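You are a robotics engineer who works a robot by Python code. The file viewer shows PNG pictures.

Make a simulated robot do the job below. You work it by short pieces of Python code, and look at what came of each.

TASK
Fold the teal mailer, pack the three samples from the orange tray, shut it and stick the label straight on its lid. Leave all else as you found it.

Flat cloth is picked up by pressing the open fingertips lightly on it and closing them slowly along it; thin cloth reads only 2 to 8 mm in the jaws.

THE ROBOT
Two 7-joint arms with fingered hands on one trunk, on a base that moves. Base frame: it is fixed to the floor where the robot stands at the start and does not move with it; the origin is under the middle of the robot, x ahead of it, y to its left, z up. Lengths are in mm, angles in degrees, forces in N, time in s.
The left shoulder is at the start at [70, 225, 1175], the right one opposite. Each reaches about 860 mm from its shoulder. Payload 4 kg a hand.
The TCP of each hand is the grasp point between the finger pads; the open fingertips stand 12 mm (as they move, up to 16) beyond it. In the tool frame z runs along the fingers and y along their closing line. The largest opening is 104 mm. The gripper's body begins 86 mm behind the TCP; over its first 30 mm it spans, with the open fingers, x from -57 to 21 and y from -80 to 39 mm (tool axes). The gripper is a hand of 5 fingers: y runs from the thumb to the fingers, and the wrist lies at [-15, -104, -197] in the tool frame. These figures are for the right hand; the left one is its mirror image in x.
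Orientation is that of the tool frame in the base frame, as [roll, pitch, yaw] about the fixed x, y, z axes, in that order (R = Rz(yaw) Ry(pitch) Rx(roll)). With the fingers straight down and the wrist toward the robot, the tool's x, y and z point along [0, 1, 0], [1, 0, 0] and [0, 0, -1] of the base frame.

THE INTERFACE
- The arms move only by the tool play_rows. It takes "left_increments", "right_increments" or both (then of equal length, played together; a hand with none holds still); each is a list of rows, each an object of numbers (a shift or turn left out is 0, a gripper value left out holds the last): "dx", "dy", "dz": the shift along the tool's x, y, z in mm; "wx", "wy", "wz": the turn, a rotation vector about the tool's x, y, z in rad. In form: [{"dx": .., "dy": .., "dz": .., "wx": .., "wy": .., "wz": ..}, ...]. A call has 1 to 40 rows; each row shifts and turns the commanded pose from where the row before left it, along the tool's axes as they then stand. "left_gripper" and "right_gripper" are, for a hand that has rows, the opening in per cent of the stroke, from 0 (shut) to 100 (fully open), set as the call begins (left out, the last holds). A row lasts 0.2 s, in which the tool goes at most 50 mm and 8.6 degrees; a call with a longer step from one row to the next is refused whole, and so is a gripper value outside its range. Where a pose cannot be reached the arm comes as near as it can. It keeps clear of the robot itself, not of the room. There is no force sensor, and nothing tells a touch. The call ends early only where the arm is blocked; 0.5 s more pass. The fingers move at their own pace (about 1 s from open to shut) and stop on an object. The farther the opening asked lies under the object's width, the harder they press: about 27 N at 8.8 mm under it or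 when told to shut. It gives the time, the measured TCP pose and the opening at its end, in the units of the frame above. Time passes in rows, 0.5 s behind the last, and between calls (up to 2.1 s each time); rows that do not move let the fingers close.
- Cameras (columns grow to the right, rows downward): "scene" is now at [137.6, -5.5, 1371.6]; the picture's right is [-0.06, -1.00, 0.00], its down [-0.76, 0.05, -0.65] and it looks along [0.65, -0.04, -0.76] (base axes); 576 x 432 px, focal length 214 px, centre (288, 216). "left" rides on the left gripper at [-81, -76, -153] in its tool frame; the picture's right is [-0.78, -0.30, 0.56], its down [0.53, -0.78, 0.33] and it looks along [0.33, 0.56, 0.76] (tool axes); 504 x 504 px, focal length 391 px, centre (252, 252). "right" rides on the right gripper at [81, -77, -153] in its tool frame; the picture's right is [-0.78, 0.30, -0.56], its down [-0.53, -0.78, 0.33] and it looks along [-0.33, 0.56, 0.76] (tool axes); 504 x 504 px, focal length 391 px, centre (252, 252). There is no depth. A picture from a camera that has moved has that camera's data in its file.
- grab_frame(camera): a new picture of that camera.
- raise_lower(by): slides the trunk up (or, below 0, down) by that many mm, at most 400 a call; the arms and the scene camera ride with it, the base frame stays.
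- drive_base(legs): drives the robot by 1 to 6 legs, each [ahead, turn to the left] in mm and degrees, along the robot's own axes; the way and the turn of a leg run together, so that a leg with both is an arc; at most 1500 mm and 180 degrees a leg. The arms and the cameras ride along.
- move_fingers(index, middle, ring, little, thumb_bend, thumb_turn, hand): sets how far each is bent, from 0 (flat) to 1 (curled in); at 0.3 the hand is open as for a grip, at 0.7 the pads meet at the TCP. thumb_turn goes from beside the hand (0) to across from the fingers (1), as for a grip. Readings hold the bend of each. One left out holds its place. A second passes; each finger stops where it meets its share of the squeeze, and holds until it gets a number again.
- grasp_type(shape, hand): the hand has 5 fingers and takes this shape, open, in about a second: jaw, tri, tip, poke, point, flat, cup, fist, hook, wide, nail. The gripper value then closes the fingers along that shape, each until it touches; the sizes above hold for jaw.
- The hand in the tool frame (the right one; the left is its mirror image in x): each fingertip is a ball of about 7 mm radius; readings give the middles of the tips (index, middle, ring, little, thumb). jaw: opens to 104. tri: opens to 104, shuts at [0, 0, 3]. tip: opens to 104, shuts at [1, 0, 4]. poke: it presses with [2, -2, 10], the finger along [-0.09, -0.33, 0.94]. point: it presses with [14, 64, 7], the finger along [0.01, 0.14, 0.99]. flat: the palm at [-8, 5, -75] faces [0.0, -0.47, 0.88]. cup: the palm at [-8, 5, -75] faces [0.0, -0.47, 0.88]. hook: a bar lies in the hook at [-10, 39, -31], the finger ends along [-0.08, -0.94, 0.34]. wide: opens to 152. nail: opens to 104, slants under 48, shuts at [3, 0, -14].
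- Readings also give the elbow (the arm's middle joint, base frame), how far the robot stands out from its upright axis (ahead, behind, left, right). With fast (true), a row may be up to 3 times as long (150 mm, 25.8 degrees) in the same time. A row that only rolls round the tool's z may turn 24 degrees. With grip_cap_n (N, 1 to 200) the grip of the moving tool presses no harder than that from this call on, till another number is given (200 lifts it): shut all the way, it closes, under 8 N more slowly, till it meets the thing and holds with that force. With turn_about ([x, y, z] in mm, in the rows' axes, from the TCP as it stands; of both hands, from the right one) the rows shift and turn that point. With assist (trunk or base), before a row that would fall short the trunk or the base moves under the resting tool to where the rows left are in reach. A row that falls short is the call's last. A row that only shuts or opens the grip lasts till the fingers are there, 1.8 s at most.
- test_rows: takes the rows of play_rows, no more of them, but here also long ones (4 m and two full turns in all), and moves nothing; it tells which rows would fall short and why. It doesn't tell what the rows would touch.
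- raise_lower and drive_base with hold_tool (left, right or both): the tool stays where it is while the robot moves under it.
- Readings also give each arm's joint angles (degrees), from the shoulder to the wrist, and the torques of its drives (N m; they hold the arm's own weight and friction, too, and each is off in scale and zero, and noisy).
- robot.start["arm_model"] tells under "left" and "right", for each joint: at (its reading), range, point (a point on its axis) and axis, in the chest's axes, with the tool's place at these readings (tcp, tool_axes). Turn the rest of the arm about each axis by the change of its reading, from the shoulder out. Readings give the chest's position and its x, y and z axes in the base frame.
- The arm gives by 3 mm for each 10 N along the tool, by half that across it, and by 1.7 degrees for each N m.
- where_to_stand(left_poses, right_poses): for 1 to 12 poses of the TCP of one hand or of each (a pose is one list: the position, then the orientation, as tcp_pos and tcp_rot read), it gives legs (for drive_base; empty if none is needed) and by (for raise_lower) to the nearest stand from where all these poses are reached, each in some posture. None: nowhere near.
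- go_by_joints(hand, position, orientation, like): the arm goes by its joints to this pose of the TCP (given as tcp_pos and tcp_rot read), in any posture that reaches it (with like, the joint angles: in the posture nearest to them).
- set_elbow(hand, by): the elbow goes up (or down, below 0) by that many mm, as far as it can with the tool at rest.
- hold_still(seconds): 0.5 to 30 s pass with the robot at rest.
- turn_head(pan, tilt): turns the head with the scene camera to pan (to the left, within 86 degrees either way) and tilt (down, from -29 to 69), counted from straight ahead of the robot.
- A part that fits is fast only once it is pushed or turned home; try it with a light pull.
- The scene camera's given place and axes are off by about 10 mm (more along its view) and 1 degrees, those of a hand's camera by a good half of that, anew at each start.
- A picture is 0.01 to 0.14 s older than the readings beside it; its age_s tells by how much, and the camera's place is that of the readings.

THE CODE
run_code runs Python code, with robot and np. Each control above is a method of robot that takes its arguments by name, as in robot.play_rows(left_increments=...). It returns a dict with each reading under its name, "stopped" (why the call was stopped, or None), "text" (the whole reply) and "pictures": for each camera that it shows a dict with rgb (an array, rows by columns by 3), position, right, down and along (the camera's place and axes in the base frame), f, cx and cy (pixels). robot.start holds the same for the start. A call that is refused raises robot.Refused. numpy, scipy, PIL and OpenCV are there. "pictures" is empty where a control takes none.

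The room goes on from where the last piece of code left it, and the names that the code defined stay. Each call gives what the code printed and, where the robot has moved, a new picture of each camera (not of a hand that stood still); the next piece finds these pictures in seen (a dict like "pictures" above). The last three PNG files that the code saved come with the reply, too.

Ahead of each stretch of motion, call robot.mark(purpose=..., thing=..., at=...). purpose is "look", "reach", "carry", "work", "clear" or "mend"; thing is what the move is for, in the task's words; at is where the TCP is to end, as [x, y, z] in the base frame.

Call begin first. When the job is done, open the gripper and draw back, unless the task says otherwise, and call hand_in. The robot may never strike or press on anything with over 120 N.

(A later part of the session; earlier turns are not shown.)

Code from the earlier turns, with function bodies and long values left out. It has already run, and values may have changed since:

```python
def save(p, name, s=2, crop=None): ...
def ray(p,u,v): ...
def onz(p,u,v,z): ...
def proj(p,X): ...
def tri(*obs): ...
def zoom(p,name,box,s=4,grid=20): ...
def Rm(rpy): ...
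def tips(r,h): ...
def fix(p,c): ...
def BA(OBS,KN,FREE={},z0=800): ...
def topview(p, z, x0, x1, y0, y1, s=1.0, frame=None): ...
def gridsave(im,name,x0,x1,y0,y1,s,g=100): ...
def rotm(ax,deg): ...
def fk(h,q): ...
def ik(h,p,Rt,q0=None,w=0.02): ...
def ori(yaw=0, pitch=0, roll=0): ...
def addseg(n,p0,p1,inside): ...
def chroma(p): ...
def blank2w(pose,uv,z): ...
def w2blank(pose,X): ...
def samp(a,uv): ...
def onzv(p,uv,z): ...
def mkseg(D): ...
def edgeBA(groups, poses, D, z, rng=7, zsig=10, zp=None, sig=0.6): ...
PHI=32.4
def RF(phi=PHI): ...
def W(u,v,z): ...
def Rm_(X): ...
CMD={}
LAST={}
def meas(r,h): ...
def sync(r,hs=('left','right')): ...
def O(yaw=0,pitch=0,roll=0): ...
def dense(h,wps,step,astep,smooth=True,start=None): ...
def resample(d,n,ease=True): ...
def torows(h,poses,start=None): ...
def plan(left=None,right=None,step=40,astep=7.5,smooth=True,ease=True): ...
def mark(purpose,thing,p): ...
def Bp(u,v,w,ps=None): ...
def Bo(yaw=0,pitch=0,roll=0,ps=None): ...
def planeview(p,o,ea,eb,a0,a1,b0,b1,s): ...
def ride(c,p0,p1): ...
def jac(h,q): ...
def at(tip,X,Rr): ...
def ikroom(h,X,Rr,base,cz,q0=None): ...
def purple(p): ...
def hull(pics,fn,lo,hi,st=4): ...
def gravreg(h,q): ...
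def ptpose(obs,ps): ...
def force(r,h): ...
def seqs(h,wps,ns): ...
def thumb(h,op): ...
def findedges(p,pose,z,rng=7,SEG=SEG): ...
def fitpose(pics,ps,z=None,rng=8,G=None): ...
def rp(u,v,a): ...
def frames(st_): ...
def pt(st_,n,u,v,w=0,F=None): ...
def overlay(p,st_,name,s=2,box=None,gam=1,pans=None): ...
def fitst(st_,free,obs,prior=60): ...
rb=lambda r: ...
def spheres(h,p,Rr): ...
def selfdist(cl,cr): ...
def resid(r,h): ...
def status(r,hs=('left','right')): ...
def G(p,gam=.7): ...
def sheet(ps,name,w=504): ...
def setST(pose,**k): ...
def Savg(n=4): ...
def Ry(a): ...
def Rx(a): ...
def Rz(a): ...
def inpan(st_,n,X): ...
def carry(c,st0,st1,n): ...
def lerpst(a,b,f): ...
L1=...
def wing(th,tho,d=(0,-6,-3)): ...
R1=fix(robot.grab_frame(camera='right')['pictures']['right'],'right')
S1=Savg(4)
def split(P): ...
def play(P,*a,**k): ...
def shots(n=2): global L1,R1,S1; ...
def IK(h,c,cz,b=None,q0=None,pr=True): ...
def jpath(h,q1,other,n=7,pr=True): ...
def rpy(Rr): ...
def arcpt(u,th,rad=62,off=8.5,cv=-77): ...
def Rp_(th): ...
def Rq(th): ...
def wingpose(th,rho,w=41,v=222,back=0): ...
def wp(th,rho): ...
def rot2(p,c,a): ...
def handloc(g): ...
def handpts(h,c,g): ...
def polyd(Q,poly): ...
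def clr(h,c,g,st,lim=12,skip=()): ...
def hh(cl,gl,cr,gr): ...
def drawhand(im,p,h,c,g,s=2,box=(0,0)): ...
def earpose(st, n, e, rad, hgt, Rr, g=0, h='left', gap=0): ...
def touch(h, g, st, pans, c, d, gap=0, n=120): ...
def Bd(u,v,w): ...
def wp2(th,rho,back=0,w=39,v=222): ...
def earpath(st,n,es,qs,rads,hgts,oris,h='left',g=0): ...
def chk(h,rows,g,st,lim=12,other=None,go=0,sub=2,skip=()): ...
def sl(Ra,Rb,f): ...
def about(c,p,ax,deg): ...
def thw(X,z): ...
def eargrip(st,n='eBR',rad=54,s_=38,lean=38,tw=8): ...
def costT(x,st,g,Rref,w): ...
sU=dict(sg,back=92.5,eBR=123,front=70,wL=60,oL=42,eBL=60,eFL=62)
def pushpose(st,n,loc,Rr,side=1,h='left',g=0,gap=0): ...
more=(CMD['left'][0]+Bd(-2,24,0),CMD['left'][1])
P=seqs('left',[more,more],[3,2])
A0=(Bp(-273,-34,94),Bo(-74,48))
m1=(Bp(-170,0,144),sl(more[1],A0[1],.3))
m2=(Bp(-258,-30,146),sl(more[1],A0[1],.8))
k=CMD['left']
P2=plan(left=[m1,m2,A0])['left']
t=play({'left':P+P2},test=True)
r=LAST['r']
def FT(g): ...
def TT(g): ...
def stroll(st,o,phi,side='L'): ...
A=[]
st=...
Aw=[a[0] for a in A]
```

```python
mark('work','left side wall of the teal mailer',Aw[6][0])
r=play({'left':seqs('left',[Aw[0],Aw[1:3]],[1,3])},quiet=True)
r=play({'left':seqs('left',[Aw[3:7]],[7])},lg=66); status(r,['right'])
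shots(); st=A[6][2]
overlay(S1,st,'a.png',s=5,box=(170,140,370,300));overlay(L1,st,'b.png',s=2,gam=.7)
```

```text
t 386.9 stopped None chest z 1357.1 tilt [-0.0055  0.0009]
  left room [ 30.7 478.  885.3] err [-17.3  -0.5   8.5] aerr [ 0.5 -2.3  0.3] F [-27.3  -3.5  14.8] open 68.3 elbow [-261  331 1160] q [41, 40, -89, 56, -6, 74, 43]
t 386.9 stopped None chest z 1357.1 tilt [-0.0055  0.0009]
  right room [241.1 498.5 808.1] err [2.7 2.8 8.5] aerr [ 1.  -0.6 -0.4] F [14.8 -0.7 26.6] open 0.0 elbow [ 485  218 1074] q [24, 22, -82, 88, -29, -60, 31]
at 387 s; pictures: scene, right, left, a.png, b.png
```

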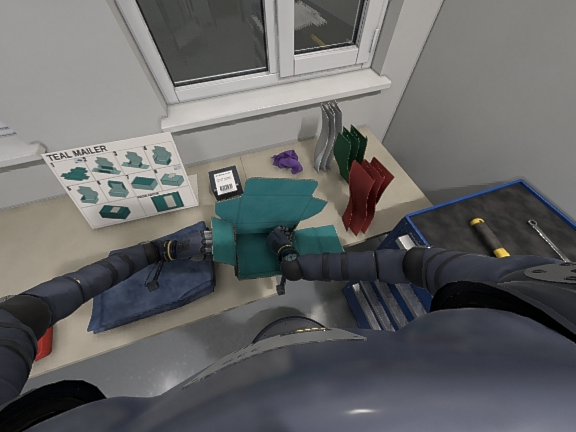

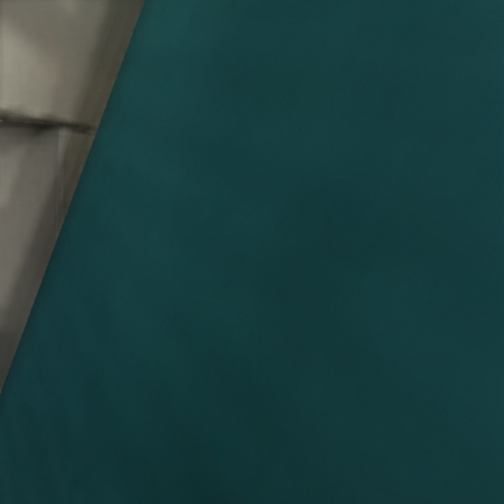

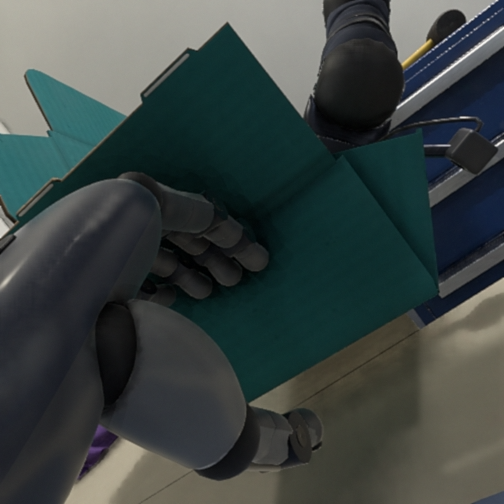

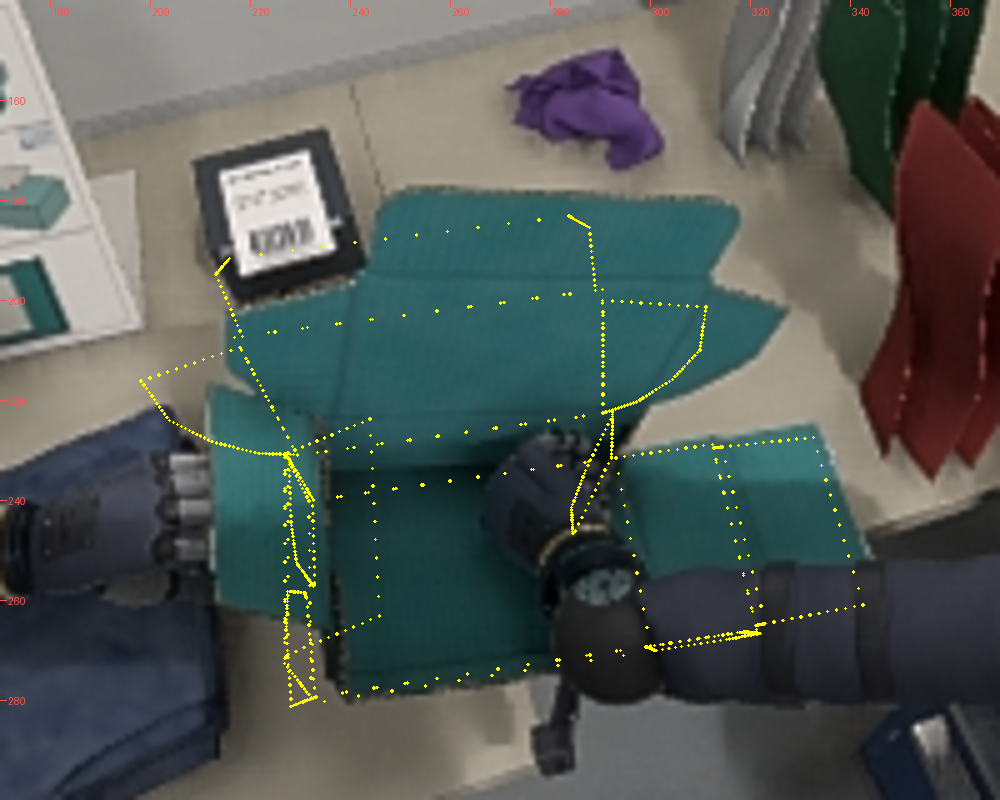

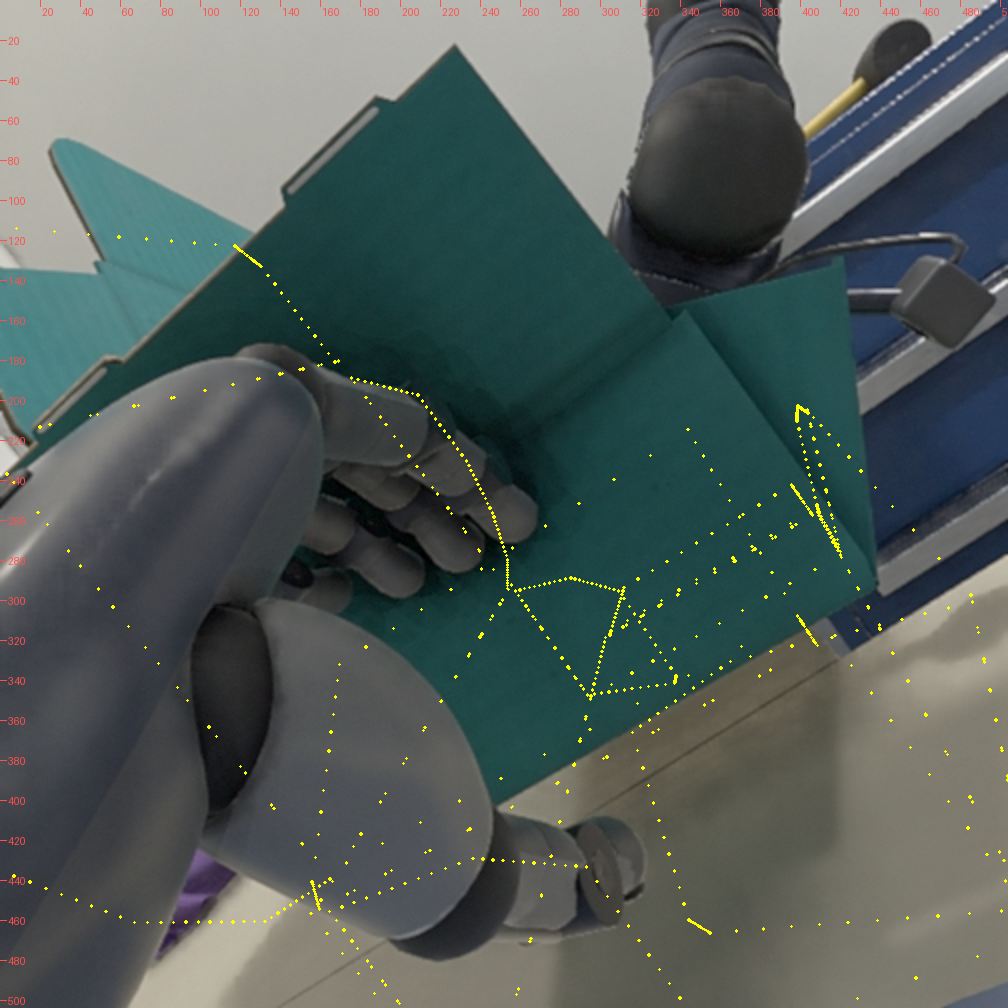

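```python
zoom(G(S1,.6),'a.png',(200,190,270,290),10); zoom(G(L1,.6),'b.png',(0,100,170,290),5)
obs=[(L1,('iL',-280,-70.6),(227,22)),(L1,('oL',-199,-77),(343,157)),(L1,('oL',-121,-77),(438,293)),(L1,('front',-117.5,-153),(422,129)),(L1,('iL',-283,-55.5),(188,48)),(L1,('iL',-283,55.5),(0,198)),(L1,('iL',-283,24.5),(53,178)),(L1,('lid',-110.5,308),(49,130)),
(S1,('iL',-280,70.6),(212.5,217)),(S1,('iL',-280,-70.6),(212.5,260)),(S1,('lid',-110.5,308),(242,196)),(S1,('lid',110.5,308),(313,195.5)),(S1,('wL',-177,275),(216,203)),(S1,('wR',177,275),(327.5,202.5)),(S1,('front',-117.5,-153),(238,280)),(S1,('iR',280,70.6),(333,225))]
obs=[o for o in obs if o[2]!=(0,198)]
sx=fitst(dict(sU,oL=65,rol=15,z=30,oR=15,tL=0,iL=0,eFL=80),['u','v','a','z','rol','pit','oL','tL','back','lid','front','wL','oR'],obs)
overlay(S1,sx,'c.png',s=5,box=(170,140,370,300))
```

```text
{'u': 149.0, 'v': 477.8, 'a': -2.6, 'z': 30.1, 'rol': 22.4, 'pit': -1.0, 'oL': 39.1, 'tL': 53.9, 'back': 92.7, 'lid': 1.8, 'front': 58.4, 'wL': 4.3, 'oR': 20.1} res [-7.7  2.2  9.5  4.  -0.4  0.1 -0.2 -1.8 -0.4 -1.7  3.4 -7.6  0.1  0.2
  0.1 -2.7  4.3 -2.7 -0.2 -0.8 -2.9  2.1 -0.5  0.1 -5.3  1.3 -0.4  0.3
 -8.8 -0.3]
at 387 s; pictures: a.png, b.png, c.png
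```

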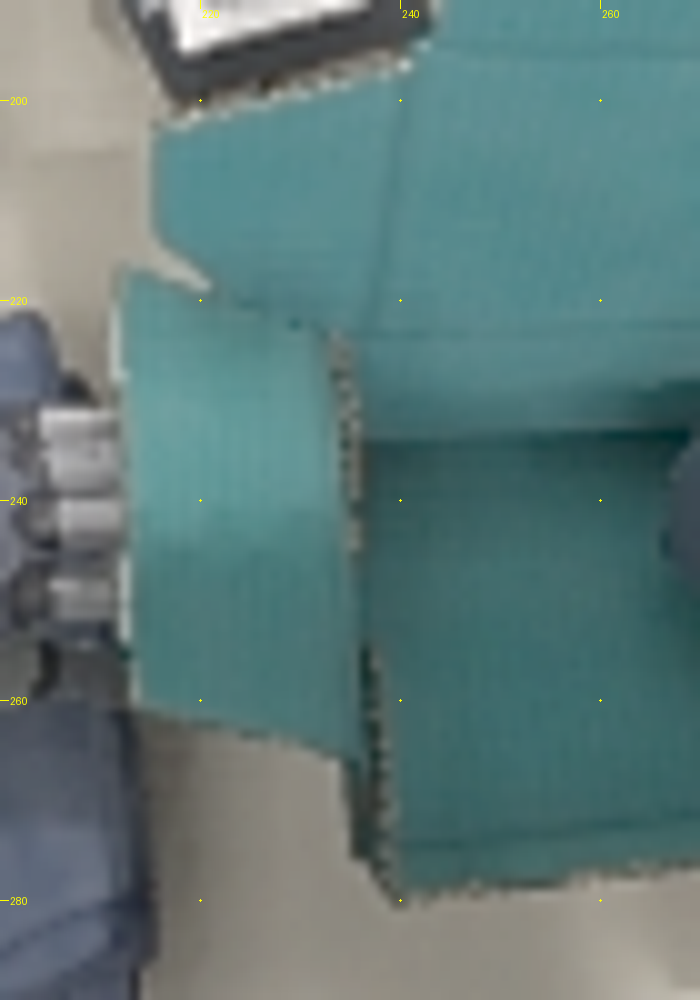

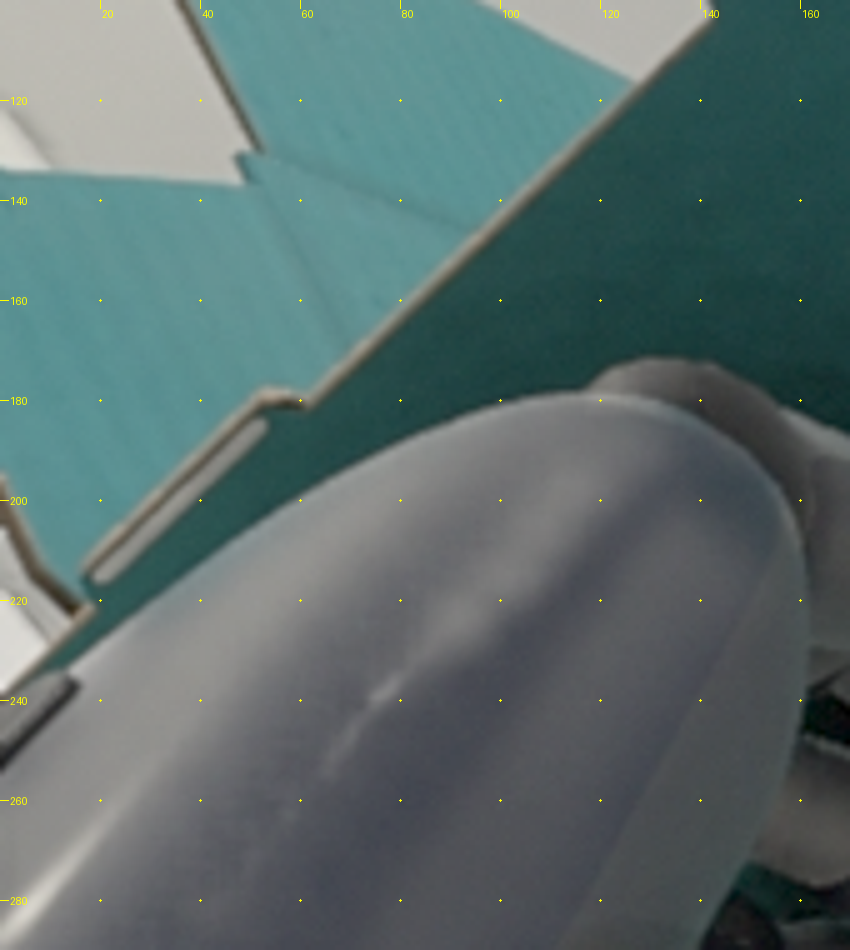

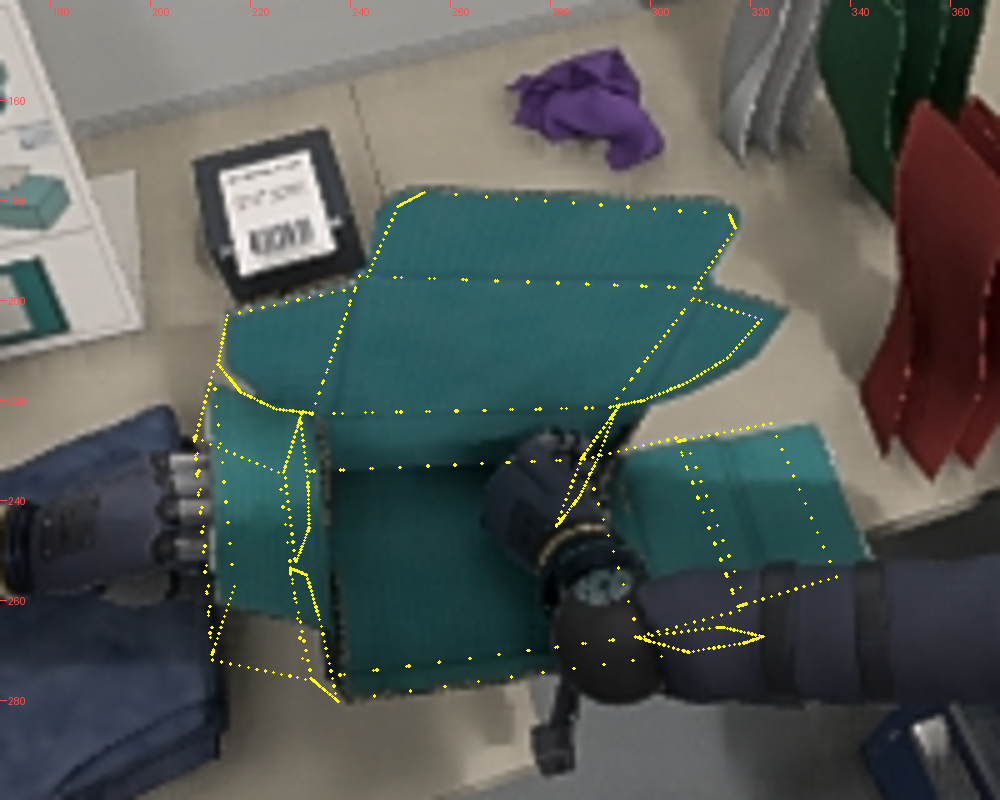

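```python
rb1=(Bp(-178,-18,104),Bo(-87,48))
mark('mend','left side wall of the teal mailer, caught on the wing',rb1[0])
r=play({'left':seqs('left',[rb1],[5])}); status(r,['right'])
shots(); st=stroll(sU,85,-25)
overlay(S1,st,'a.png',s=5,box=(170,140,370,300));overlay(L1,st,'b.png',s=2,gam=.7)
```

```text
t 388.4 stopped None chest z 1357.1 tilt [-0.0011 -0.0004]
  left room [-25.5 488.7 885.5] err [-0.5  0.2  0.5] aerr [0.3 0.2 0. ] F [-3.   0.6 -1.1] open 70.4 elbow [-283  325 1172] q [42, 45, -90, 53, -4, 79, 42]
t 388.4 stopped None chest z 1357.1 tilt [-0.0011 -0.0004]
  right room [238.1 499.  802.1] err [-0.3  3.3  2.5] aerr [ 0.6 -0.2 -0.1] F [ 4.4  0.6 12.9] open 0.0 elbow [ 484  219 1070] q [24, 21, -82, 88, -30, -60, 31]
at 388 s; pictures: scene, right, left, a.png, b.png
```

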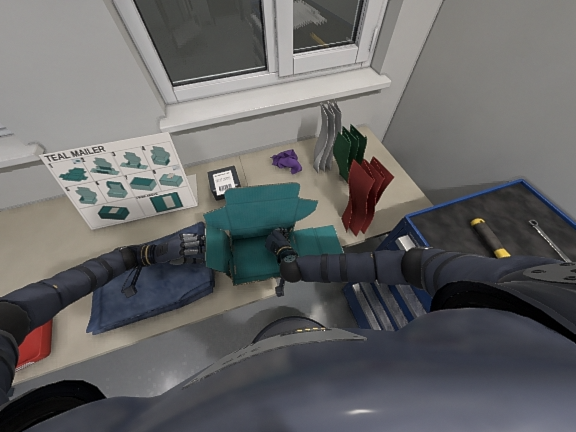

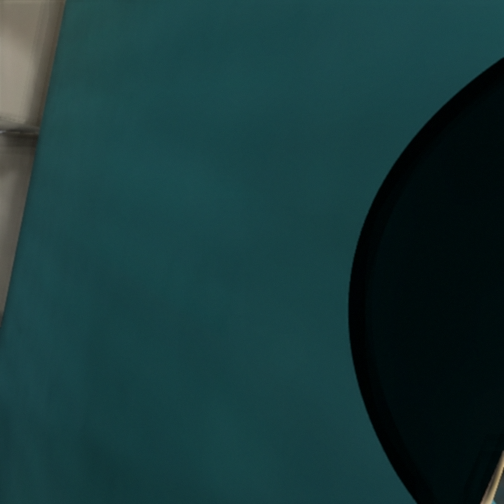

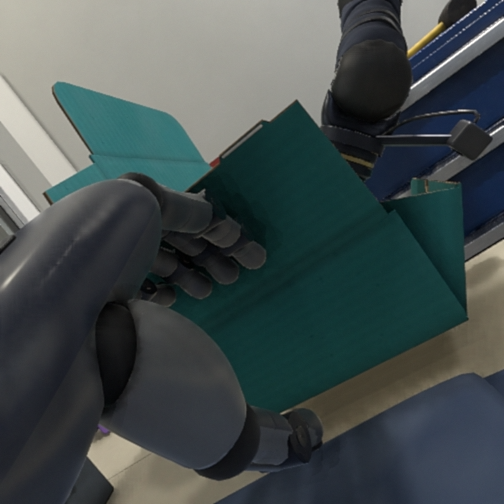

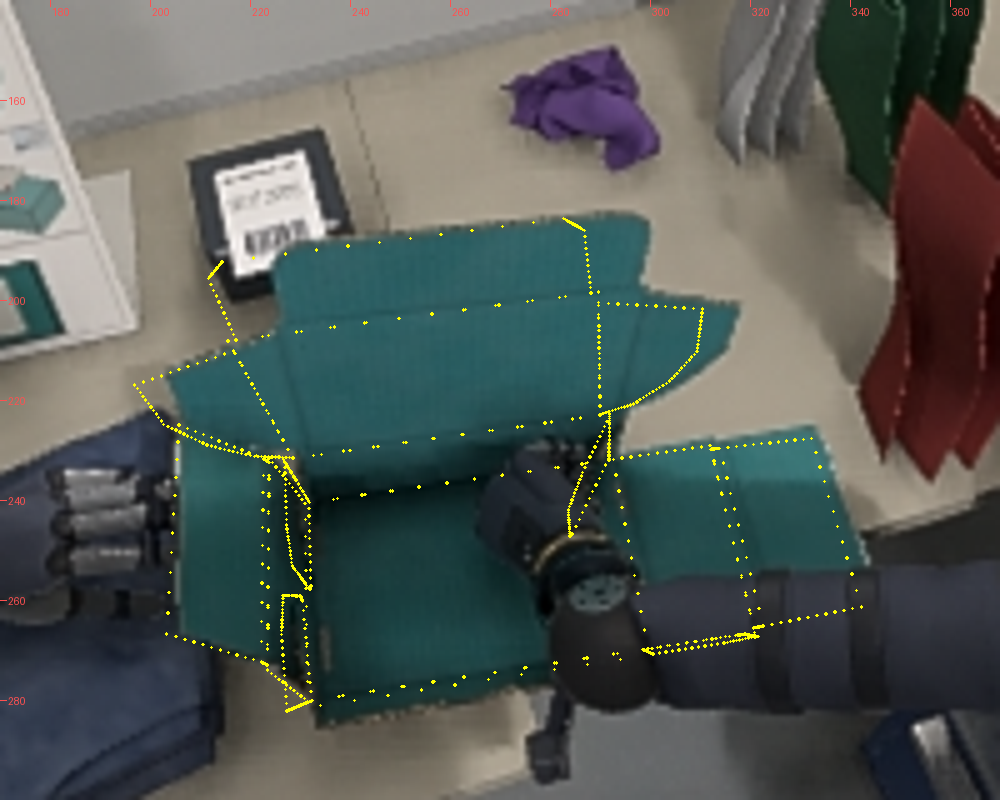

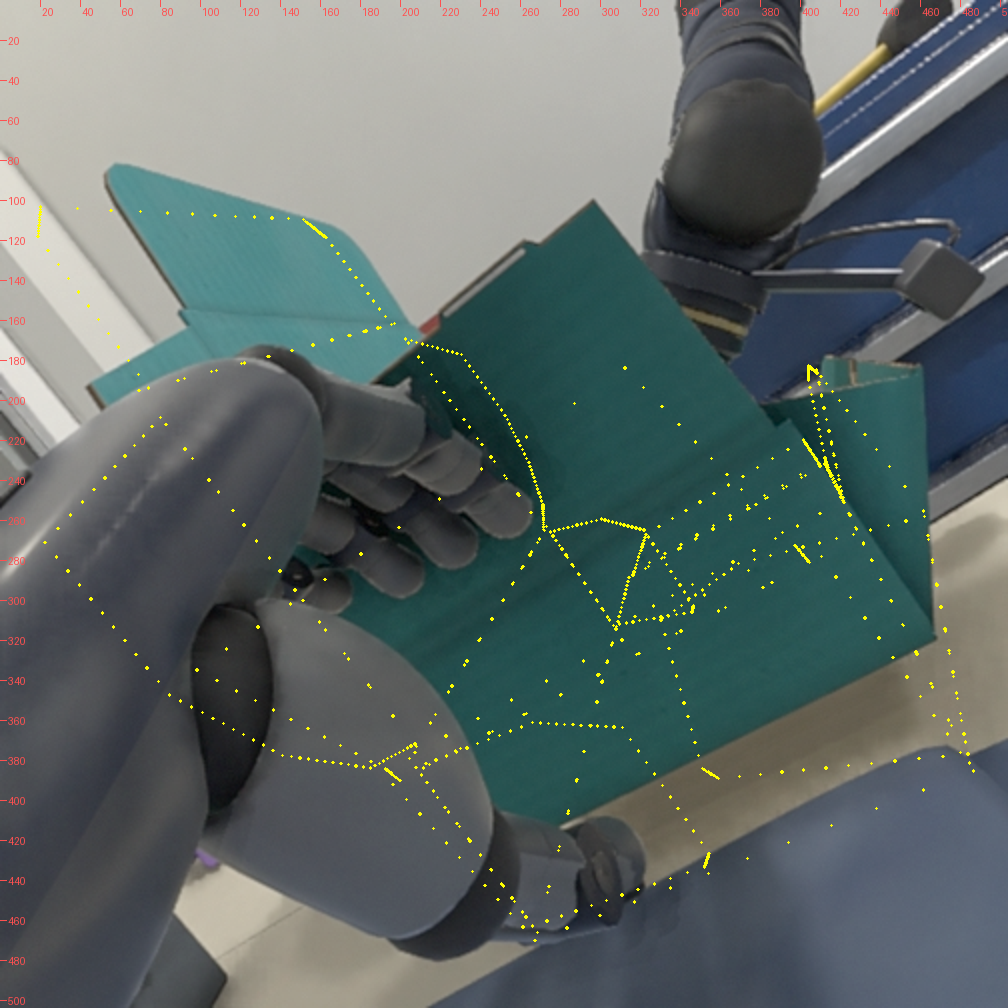

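```python
obs=[(L1,('iL',-280,-70.6),(296,100)),(L1,('oL',-199,-77),(395,210)),(L1,('oL',-121,-77),(467,318)),(L1,('front',-117.5,-153),(461,182)),(L1,('iL',-283,-55.5),(262,121)),(L1,('iL',-283,-24.5),(219,156)),(L1,('lid',-110.5,308),(90,155)),(L1,('wL',-177,275),(44,193)),
(S1,('iL',-280,70.6),(205.5,227.5)),(S1,('iL',-280,-70.6),(206,266)),(S1,('lid',-110.5,308),(225,206)),(S1,('lid',110.5,308),(298,198)),(S1,('wL',-177,275),(203,215)),(S1,('wR',177,275),(318,201)),(S1,('front',-117.5,-153),(233,285.5)),(S1,('iR',280,70.6),(333,225)),(S1,('lid',-110.5,156),(230,231))]
s_=dict(sU,oL=82,rol=8,z=15,oR=10,tL=-12,iL=-12,eFL=85)
sx=fitst(s_,['u','v','a','z','rol','pit','oL','tL','back','lid','front','wL','oR'],obs,prior=12)
overlay(S1,sx,'a.png',s=5,box=(170,140,370,300));overlay(L1,sx,'b.png',s=2,gam=.7)
print([pt(sx,'base',u,v)[2].round(1) for u,v in ((-121,-77),(-121,77),(121,77),(121,-77))], inpan(sx,'eBR',meas(LAST['r'],'right')[0]).round(1),[inpan(sx,'base',t).round() for t in tips(LAST['r'],'right')])
print(inpan(sx,'front',R1['position']).round())
```

```text
{'u': 161.0, 'v': 470.3, 'a': -5.2, 'z': 12.6, 'rol': 7.3, 'pit': -1.9, 'oL': 79.1, 'tL': -11.1, 'back': 94.3, 'lid': -2.3, 'front': 61.5, 'wL': 0.9, 'oR': 8.7} res [-0.2  0.  -0.5  0.1  6.7 -0.1  0.   0.5  2.7 -2.8 -5.4  6.8 -0.4 -1.4
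  0.3  0.3  0.4 -4.1  0.5 -0.2  0.1 -0.9  1.6 -1.   0.1 -0.3 -0.4  0.1
  0.8 -0.1 -1.3 -0.2  1.1  0.1]
[np.float64(811.5), np.float64(806.4), np.float64(775.7), np.float64(780.8)] [175.8  99.1  15.9] [array([75., 29., 14.]), array([79., 37., 27.]), array([84., 46., 42.]), array([79., 53., 60.]), array([88., 27., 22.])]
[  21. -153.  -20.]
at 388 s; pictures: a.png, b.png
```

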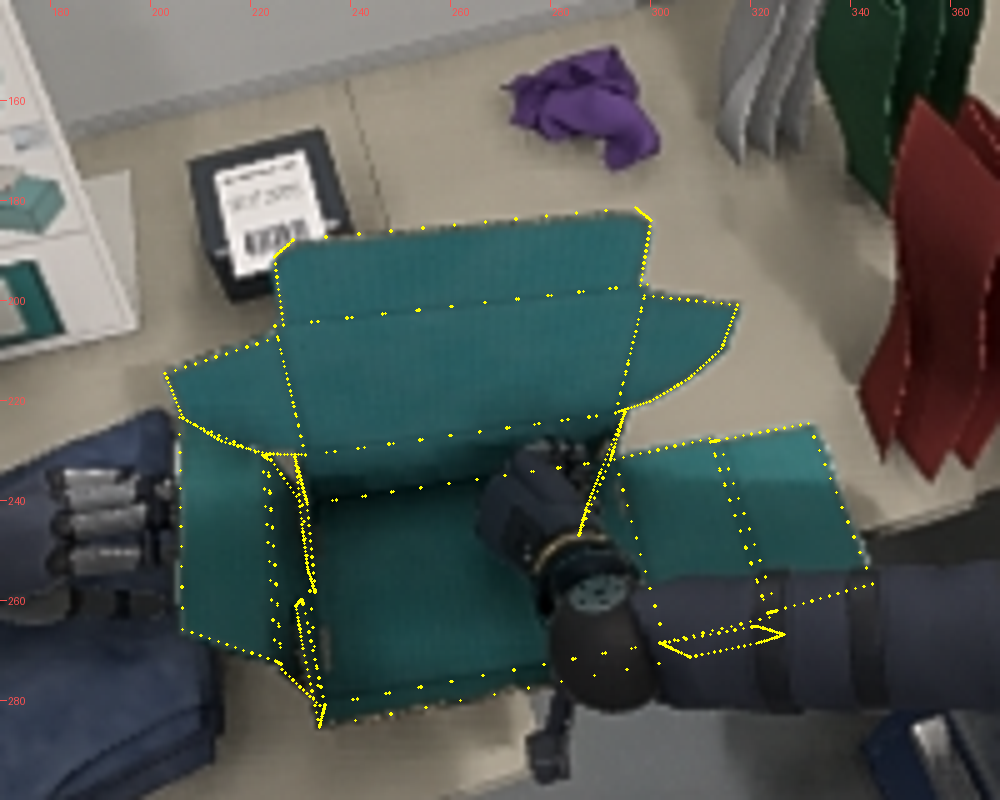

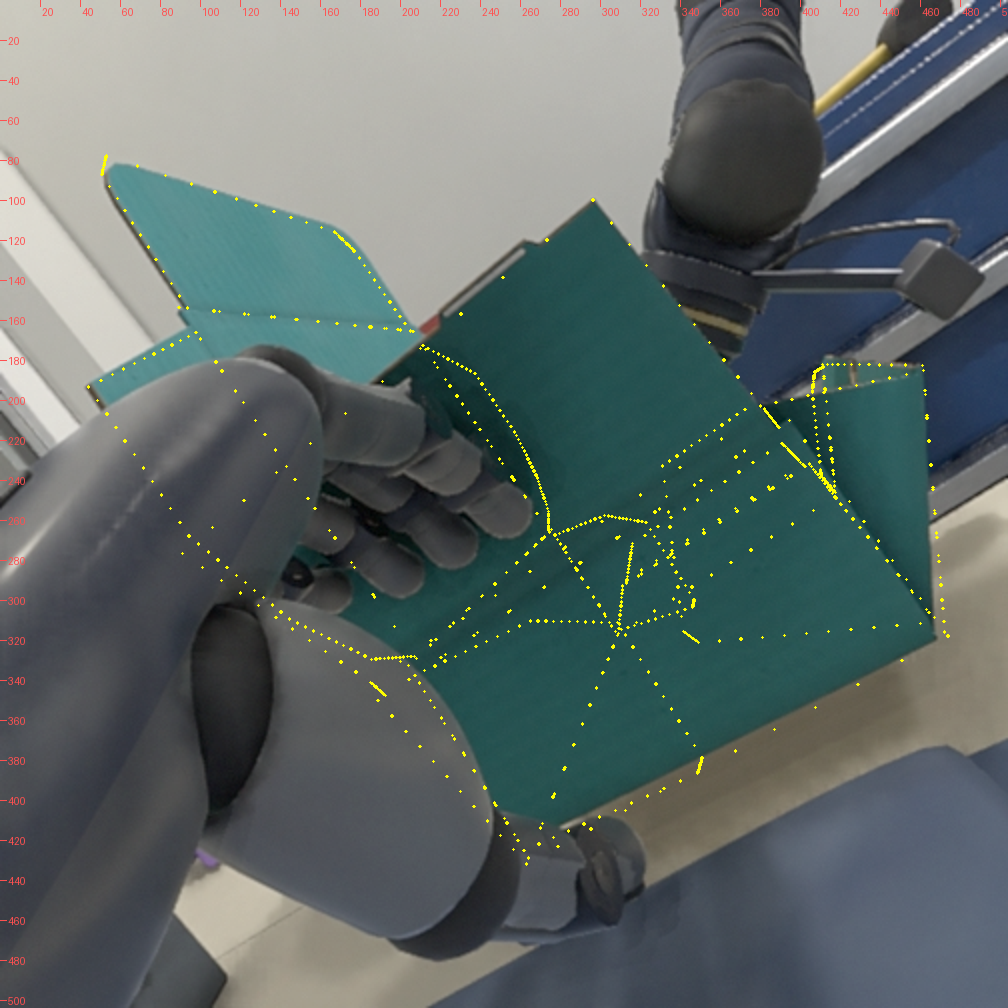

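```python
sT=dict(sx,z=0,rol=0,pit=0,back=85.5,oR=2,a=-7)
d=Rm_(pt(sx,'base',121,40)-pt(sT,'base',121,40)); sT['u']+=d[0]-3; sT['v']+=d[1]
cm=meas(LAST['r'],'right'); cT=carry(cm,sx,sT,'eBR'); print(Rm_(cT[0]-cm[0]).round(1), Rm_(cT[0]).round(1), sT['u'],sT['v'])
cT=(np.array([cT[0][0],cT[0][1],cm[0][2]+2.0]),cT[1])
pose=np.array([*W(sT['u'],sT['v'],0)[:2],sT['a']+PHI])
cL=(CMD['left'][0]+Bd(-8,0,-8),CMD['left'][1])
print(clr('left',cL,70,dict(sT,oL=79)),clr('right',cT,0,sT),inpan(sT,'base',cL[0]+cL[1]@FT(70)).round())
P={'left':seqs('left',[cL],[4]),'right':seqs('right',[cT],[4])}
t=play(P,test=True); assert 'short' not in t['text']
mark('mend','teal mailer, set level and its back wall eased back',cT[0])
r=play(P)
shots()
overlay(S1,sT,'a.png',s=5,box=(170,140,370,300));overlay(L1,sT,'b.png',s=2,gam=.7)
```

```text
[-5.4  4.3  4.1] [232.7 503.3 806.2] 156.1295278488128 473.7725104359303
{'iL': (-2, 'litT')} {'base': (8, 'idxT'), 'front': (3, 'cam'), 'back': (2, 'lit2'), 'lid': (4, 'lit1'), 'eBR': (-8, 'th2'), 'table': (10, 'idxT')} [-156.  -13.  124.]
4 rows: every row is in reach
left fingertips at the last pose, as now bent (base frame): [[403.0, 260.0, 906.0], [420.0, 267.0, 906.0], [433.0, 277.0, 908.0], [441.0, 292.0, 916.0], [384.0, 313.0, 844.0]]
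right fingertips at the last pose, as now bent (base frame): [[543.0, 69.0, 798.0], [554.0, 69.0, 809.0], [566.0, 69.0, 822.0], [573.0, 78.0, 838.0], [548.0, 57.0, 806.0]]
t 389.8 stopped None chest z 1357.4 tilt [-0.0003 -0.0002]
  left room [-32.2 490.9 876.1] err [ 0.7  1.4 -0.9] aerr [ 0.3  0.2 -0.1] F [-3.4  0.4  0.1] open 69.3 elbow [-278  325 1168] q [41, 43, -90, 48, -4, 81, 41]
  right room [232.1 505.1 802.1] err [-0.6  1.8 -2. ] aerr [0.5 0.1 0. ] F [ 2.3 -1.3  5.7] open 0.0 elbow [ 457  237 1074] q [27, 16, -81, 84, -18, -66, 21]
at 390 s; pictures: scene, right, left, a.png, b.png
```

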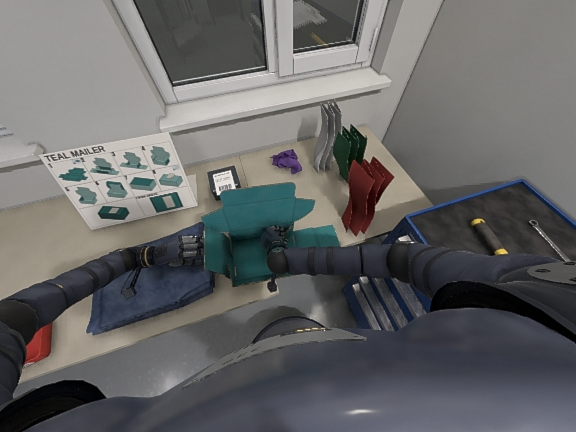

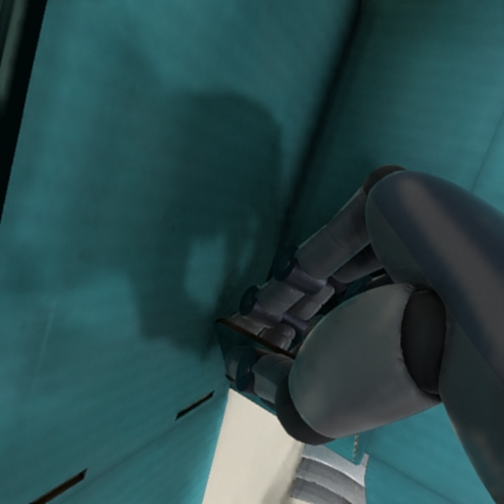

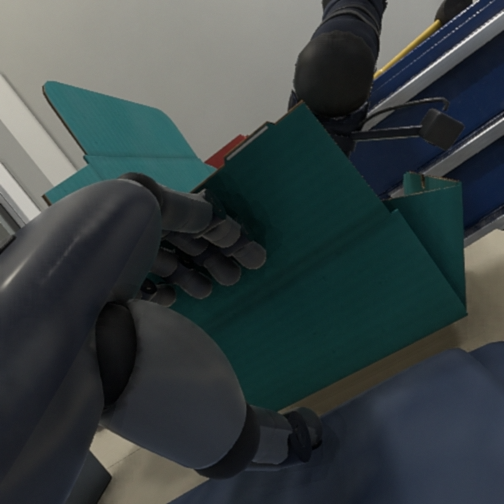

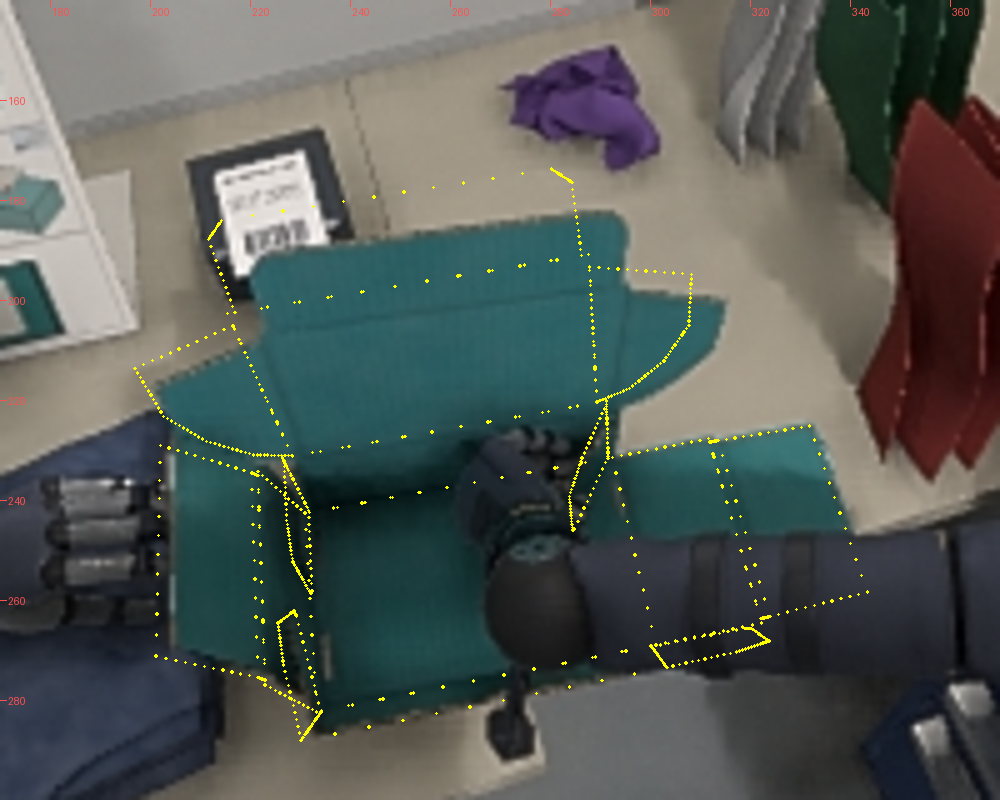

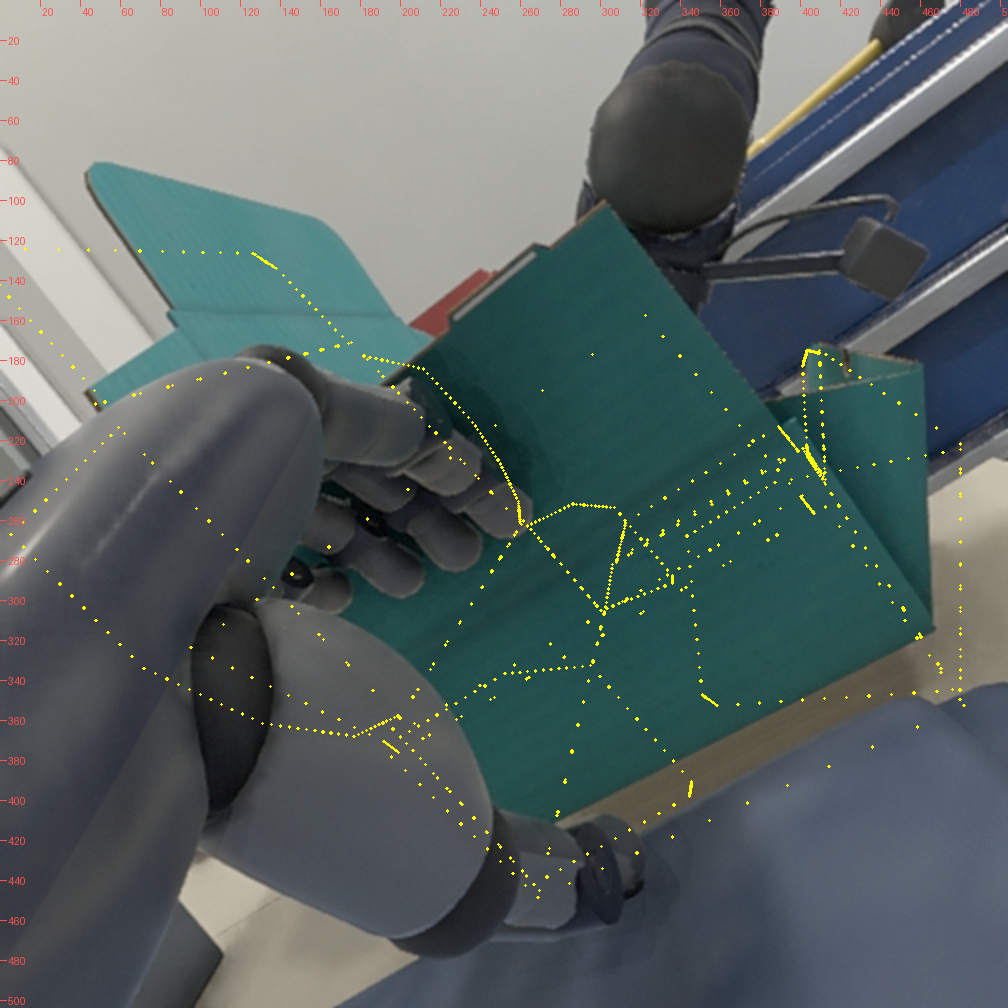

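```python
cR1=(CMD['right'][0]+Bd(0,2,11),CMD['right'][1]); cL1=(CMD['left'][0]+Bd(16,0,3),CMD['left'][1])
mark('mend','left side wall of the teal mailer, past the wing',cL1[0])
r=play({'right':seqs('right',[cR1,cR1],[2,3]),'left':[CMD['left']]*3+seqs('left',[cL1],[2])})
shots()
overlay(S1,sT,'a.png',s=5,box=(170,140,370,300));zoom(G(L1,.7),'b.png',(0,0,504,504),2); zoom(G(S1,.6),'c.png',(190,200,260,295),10)
```

```text
t 391.9 stopped None chest z 1357.4 tilt [0.0001 0.0001]
  right room [233.  505.4 812.3] err [ 0.1  0.1 -2.8] aerr [-0.2  0.1  0.4] F [-0.7  0.4 -0.2] open 0.0 elbow [ 461  238 1076] q [28, 17, -81, 87, -17, -68, 19]
  left room [-16.2 488.3 880. ] err [0.8 0.7 0. ] aerr [ 0.3  0.2 -0.1] F [-2.   0.7  0.3] open 69.2 elbow [-277  325 1169] q [41, 44, -90, 53, -4, 78, 42]
at 392 s; pictures: scene, right, left, a.png, b.png, c.png
```

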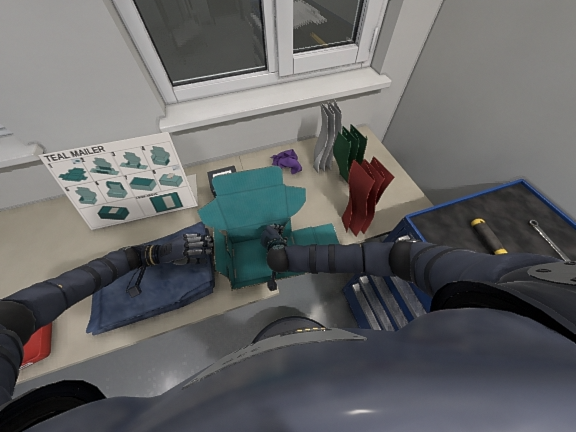

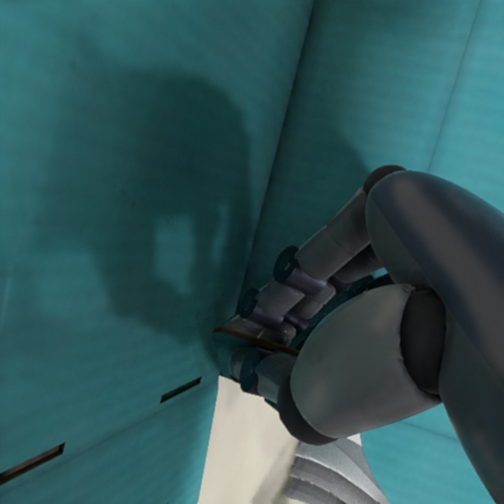

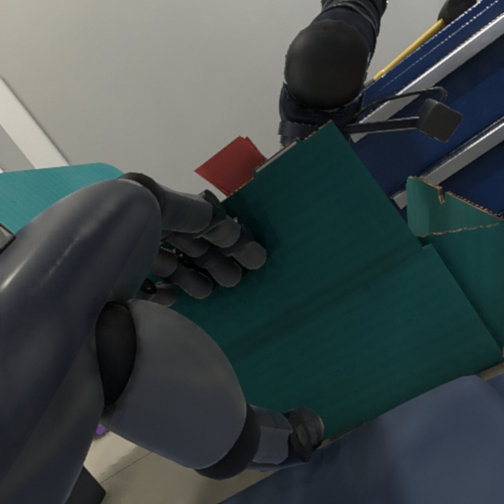

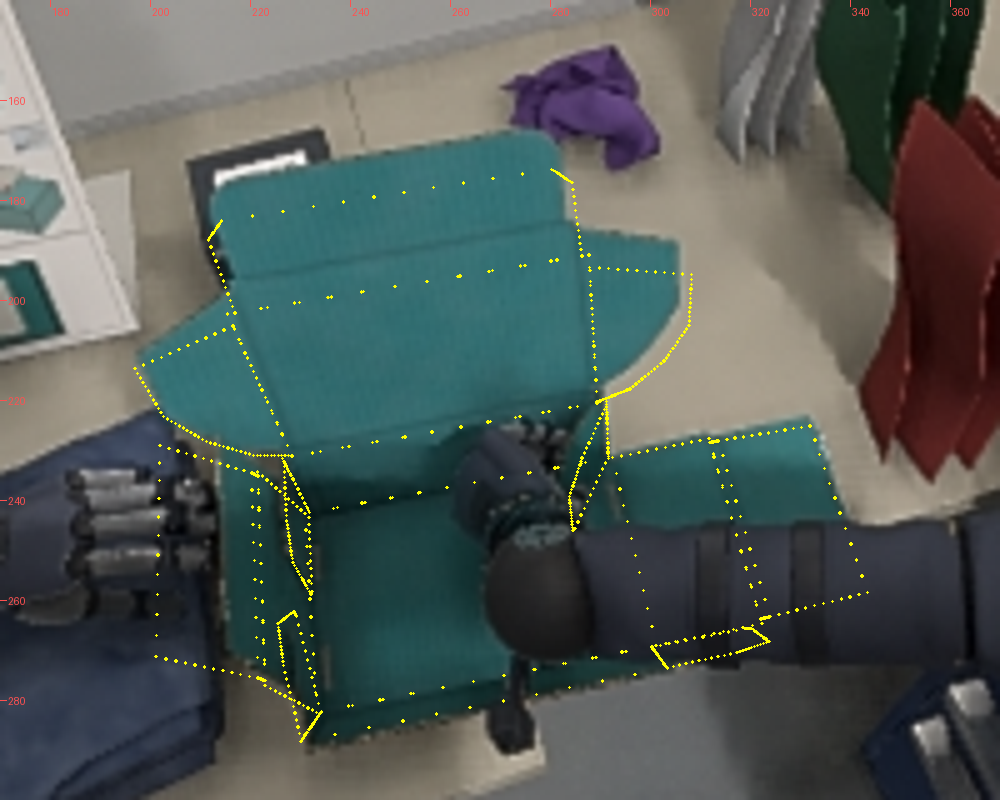

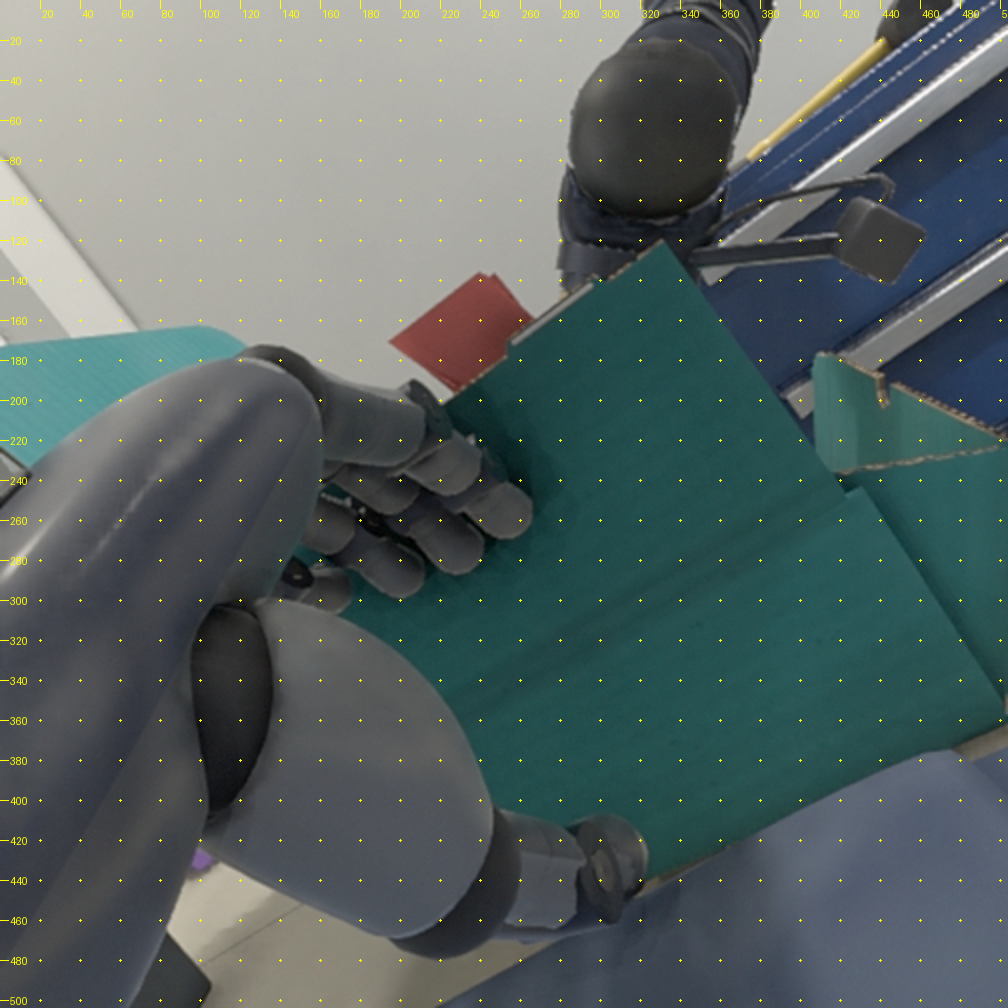

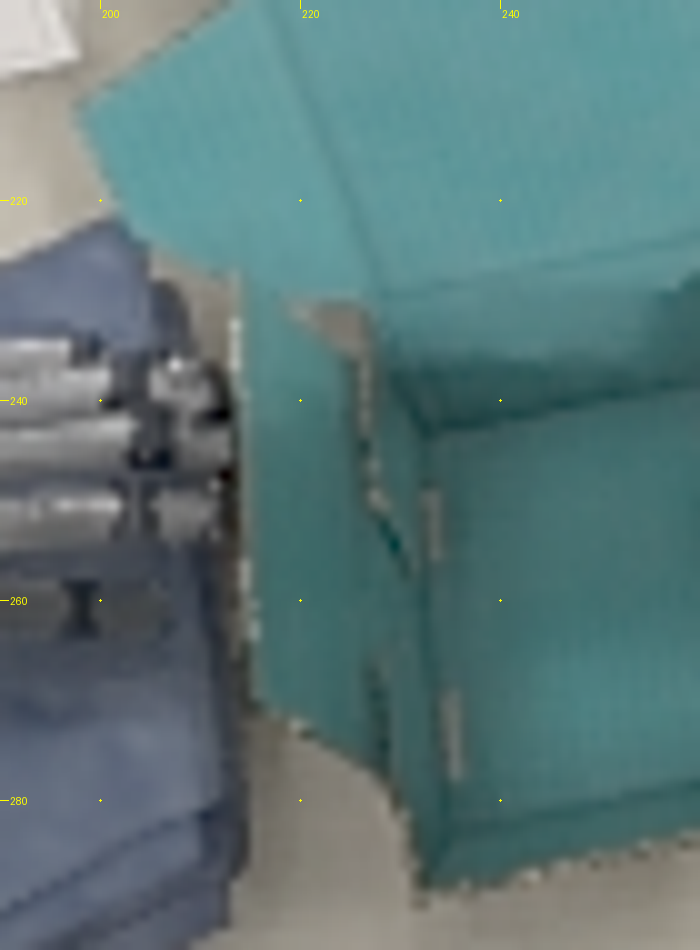

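```python
obs=[(L1,('iL',-280,-70.6),(331,120)),(L1,('oL',-199,-77),(431,243)),(L1,('oL',-121,-77),(502,353)),(L1,('front',-117.5,-153),(503,220)),(L1,('iL',-283,-55.5),(296,138)),(L1,('iL',-283,-24.5),(254,170)),(L1,('eFR',190,-135),(408,177)),
(R1,('base',115.3,55.5),(200,381)),(R1,('base',115.3,24.5),(161,400)),(R1,('base',115.3,-24.5),(63,448)),(R1,('eBR',190,84),(214,329)),
(S1,('iL',-280,-70.6),(215.5,270.5)),(S1,('lid',-110.5,308),(215,196)),(S1,('lid',110.5,308),(285,184)),(S1,('wL',-177,275),(197.7,211)),(S1,('wR',177,275),(305.5,188.5)),(S1,('front',-117.5,-153),(231.7,289)),(S1,('iR',280,70.6),(332,223)),(S1,('lid',-110.5,156),(228,229.5)),(S1,('base',-115.3,55.5),(233.2,248.5)),(S1,('base',-115.3,-55.5),(235.5,278))]
sx=fitst(dict(sT,oL=86,tL=0,iL=0,back=78,front=56,wL=10,oR=0),['u','v','a','oL','tL','back','lid','front','wL','oR','eBR'],obs,prior=12)
overlay(S1,sx,'a.png',s=5,box=(170,140,370,300));overlay(L1,sx,'b.png',s=2,gam=.7)
print(inpan(sx,'eBR',meas(LAST['r'],'right')[0]).round(1),[inpan(sx,'base',t).round() for t in tips(LAST['r'],'right')], inpan(sx,'base',R1['position']).round(),[inpan(sx,'base',t).round() for t in tips(LAST['r'],'left')])
```

```text
{'u': 157.8, 'v': 469.8, 'a': -4.7, 'oL': 89.3, 'tL': -3.4, 'back': 76.4, 'lid': -2.3, 'front': 62.8, 'wL': 7.7, 'oR': 4.1, 'eBR': 128.8} res [ 1.2  5.4 -0.1  4.7  6.2  8.9  0.4  4.6  7.1  1.7  0.2  6.9 -7.7 12.8
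 -3.  -1.2 -2.9  0.8  1.3  3.6  0.1  0.   4.3 -1.6 -0.1  1.  -0.4 -0.4
 -0.8  0.1 -0.6 -0.4  0.7  1.  -0.6 -0.   0.1  1.1 -0.3  1.   0.5  0.1]
[178.5  99.1   9.3] [array([74., 37., 27.]), array([79., 46., 39.]), array([84., 57., 51.]), array([79., 65., 69.]), array([86., 34., 35.])] [  14. -115.   95.] [array([-143.,   -3.,  127.]), array([-144.,   14.,  126.]), array([-146.,   31.,  130.]), array([-155.,   45.,  138.]), array([-201.,    4.,   66.])]
at 392 s; pictures: a.png, b.png
```

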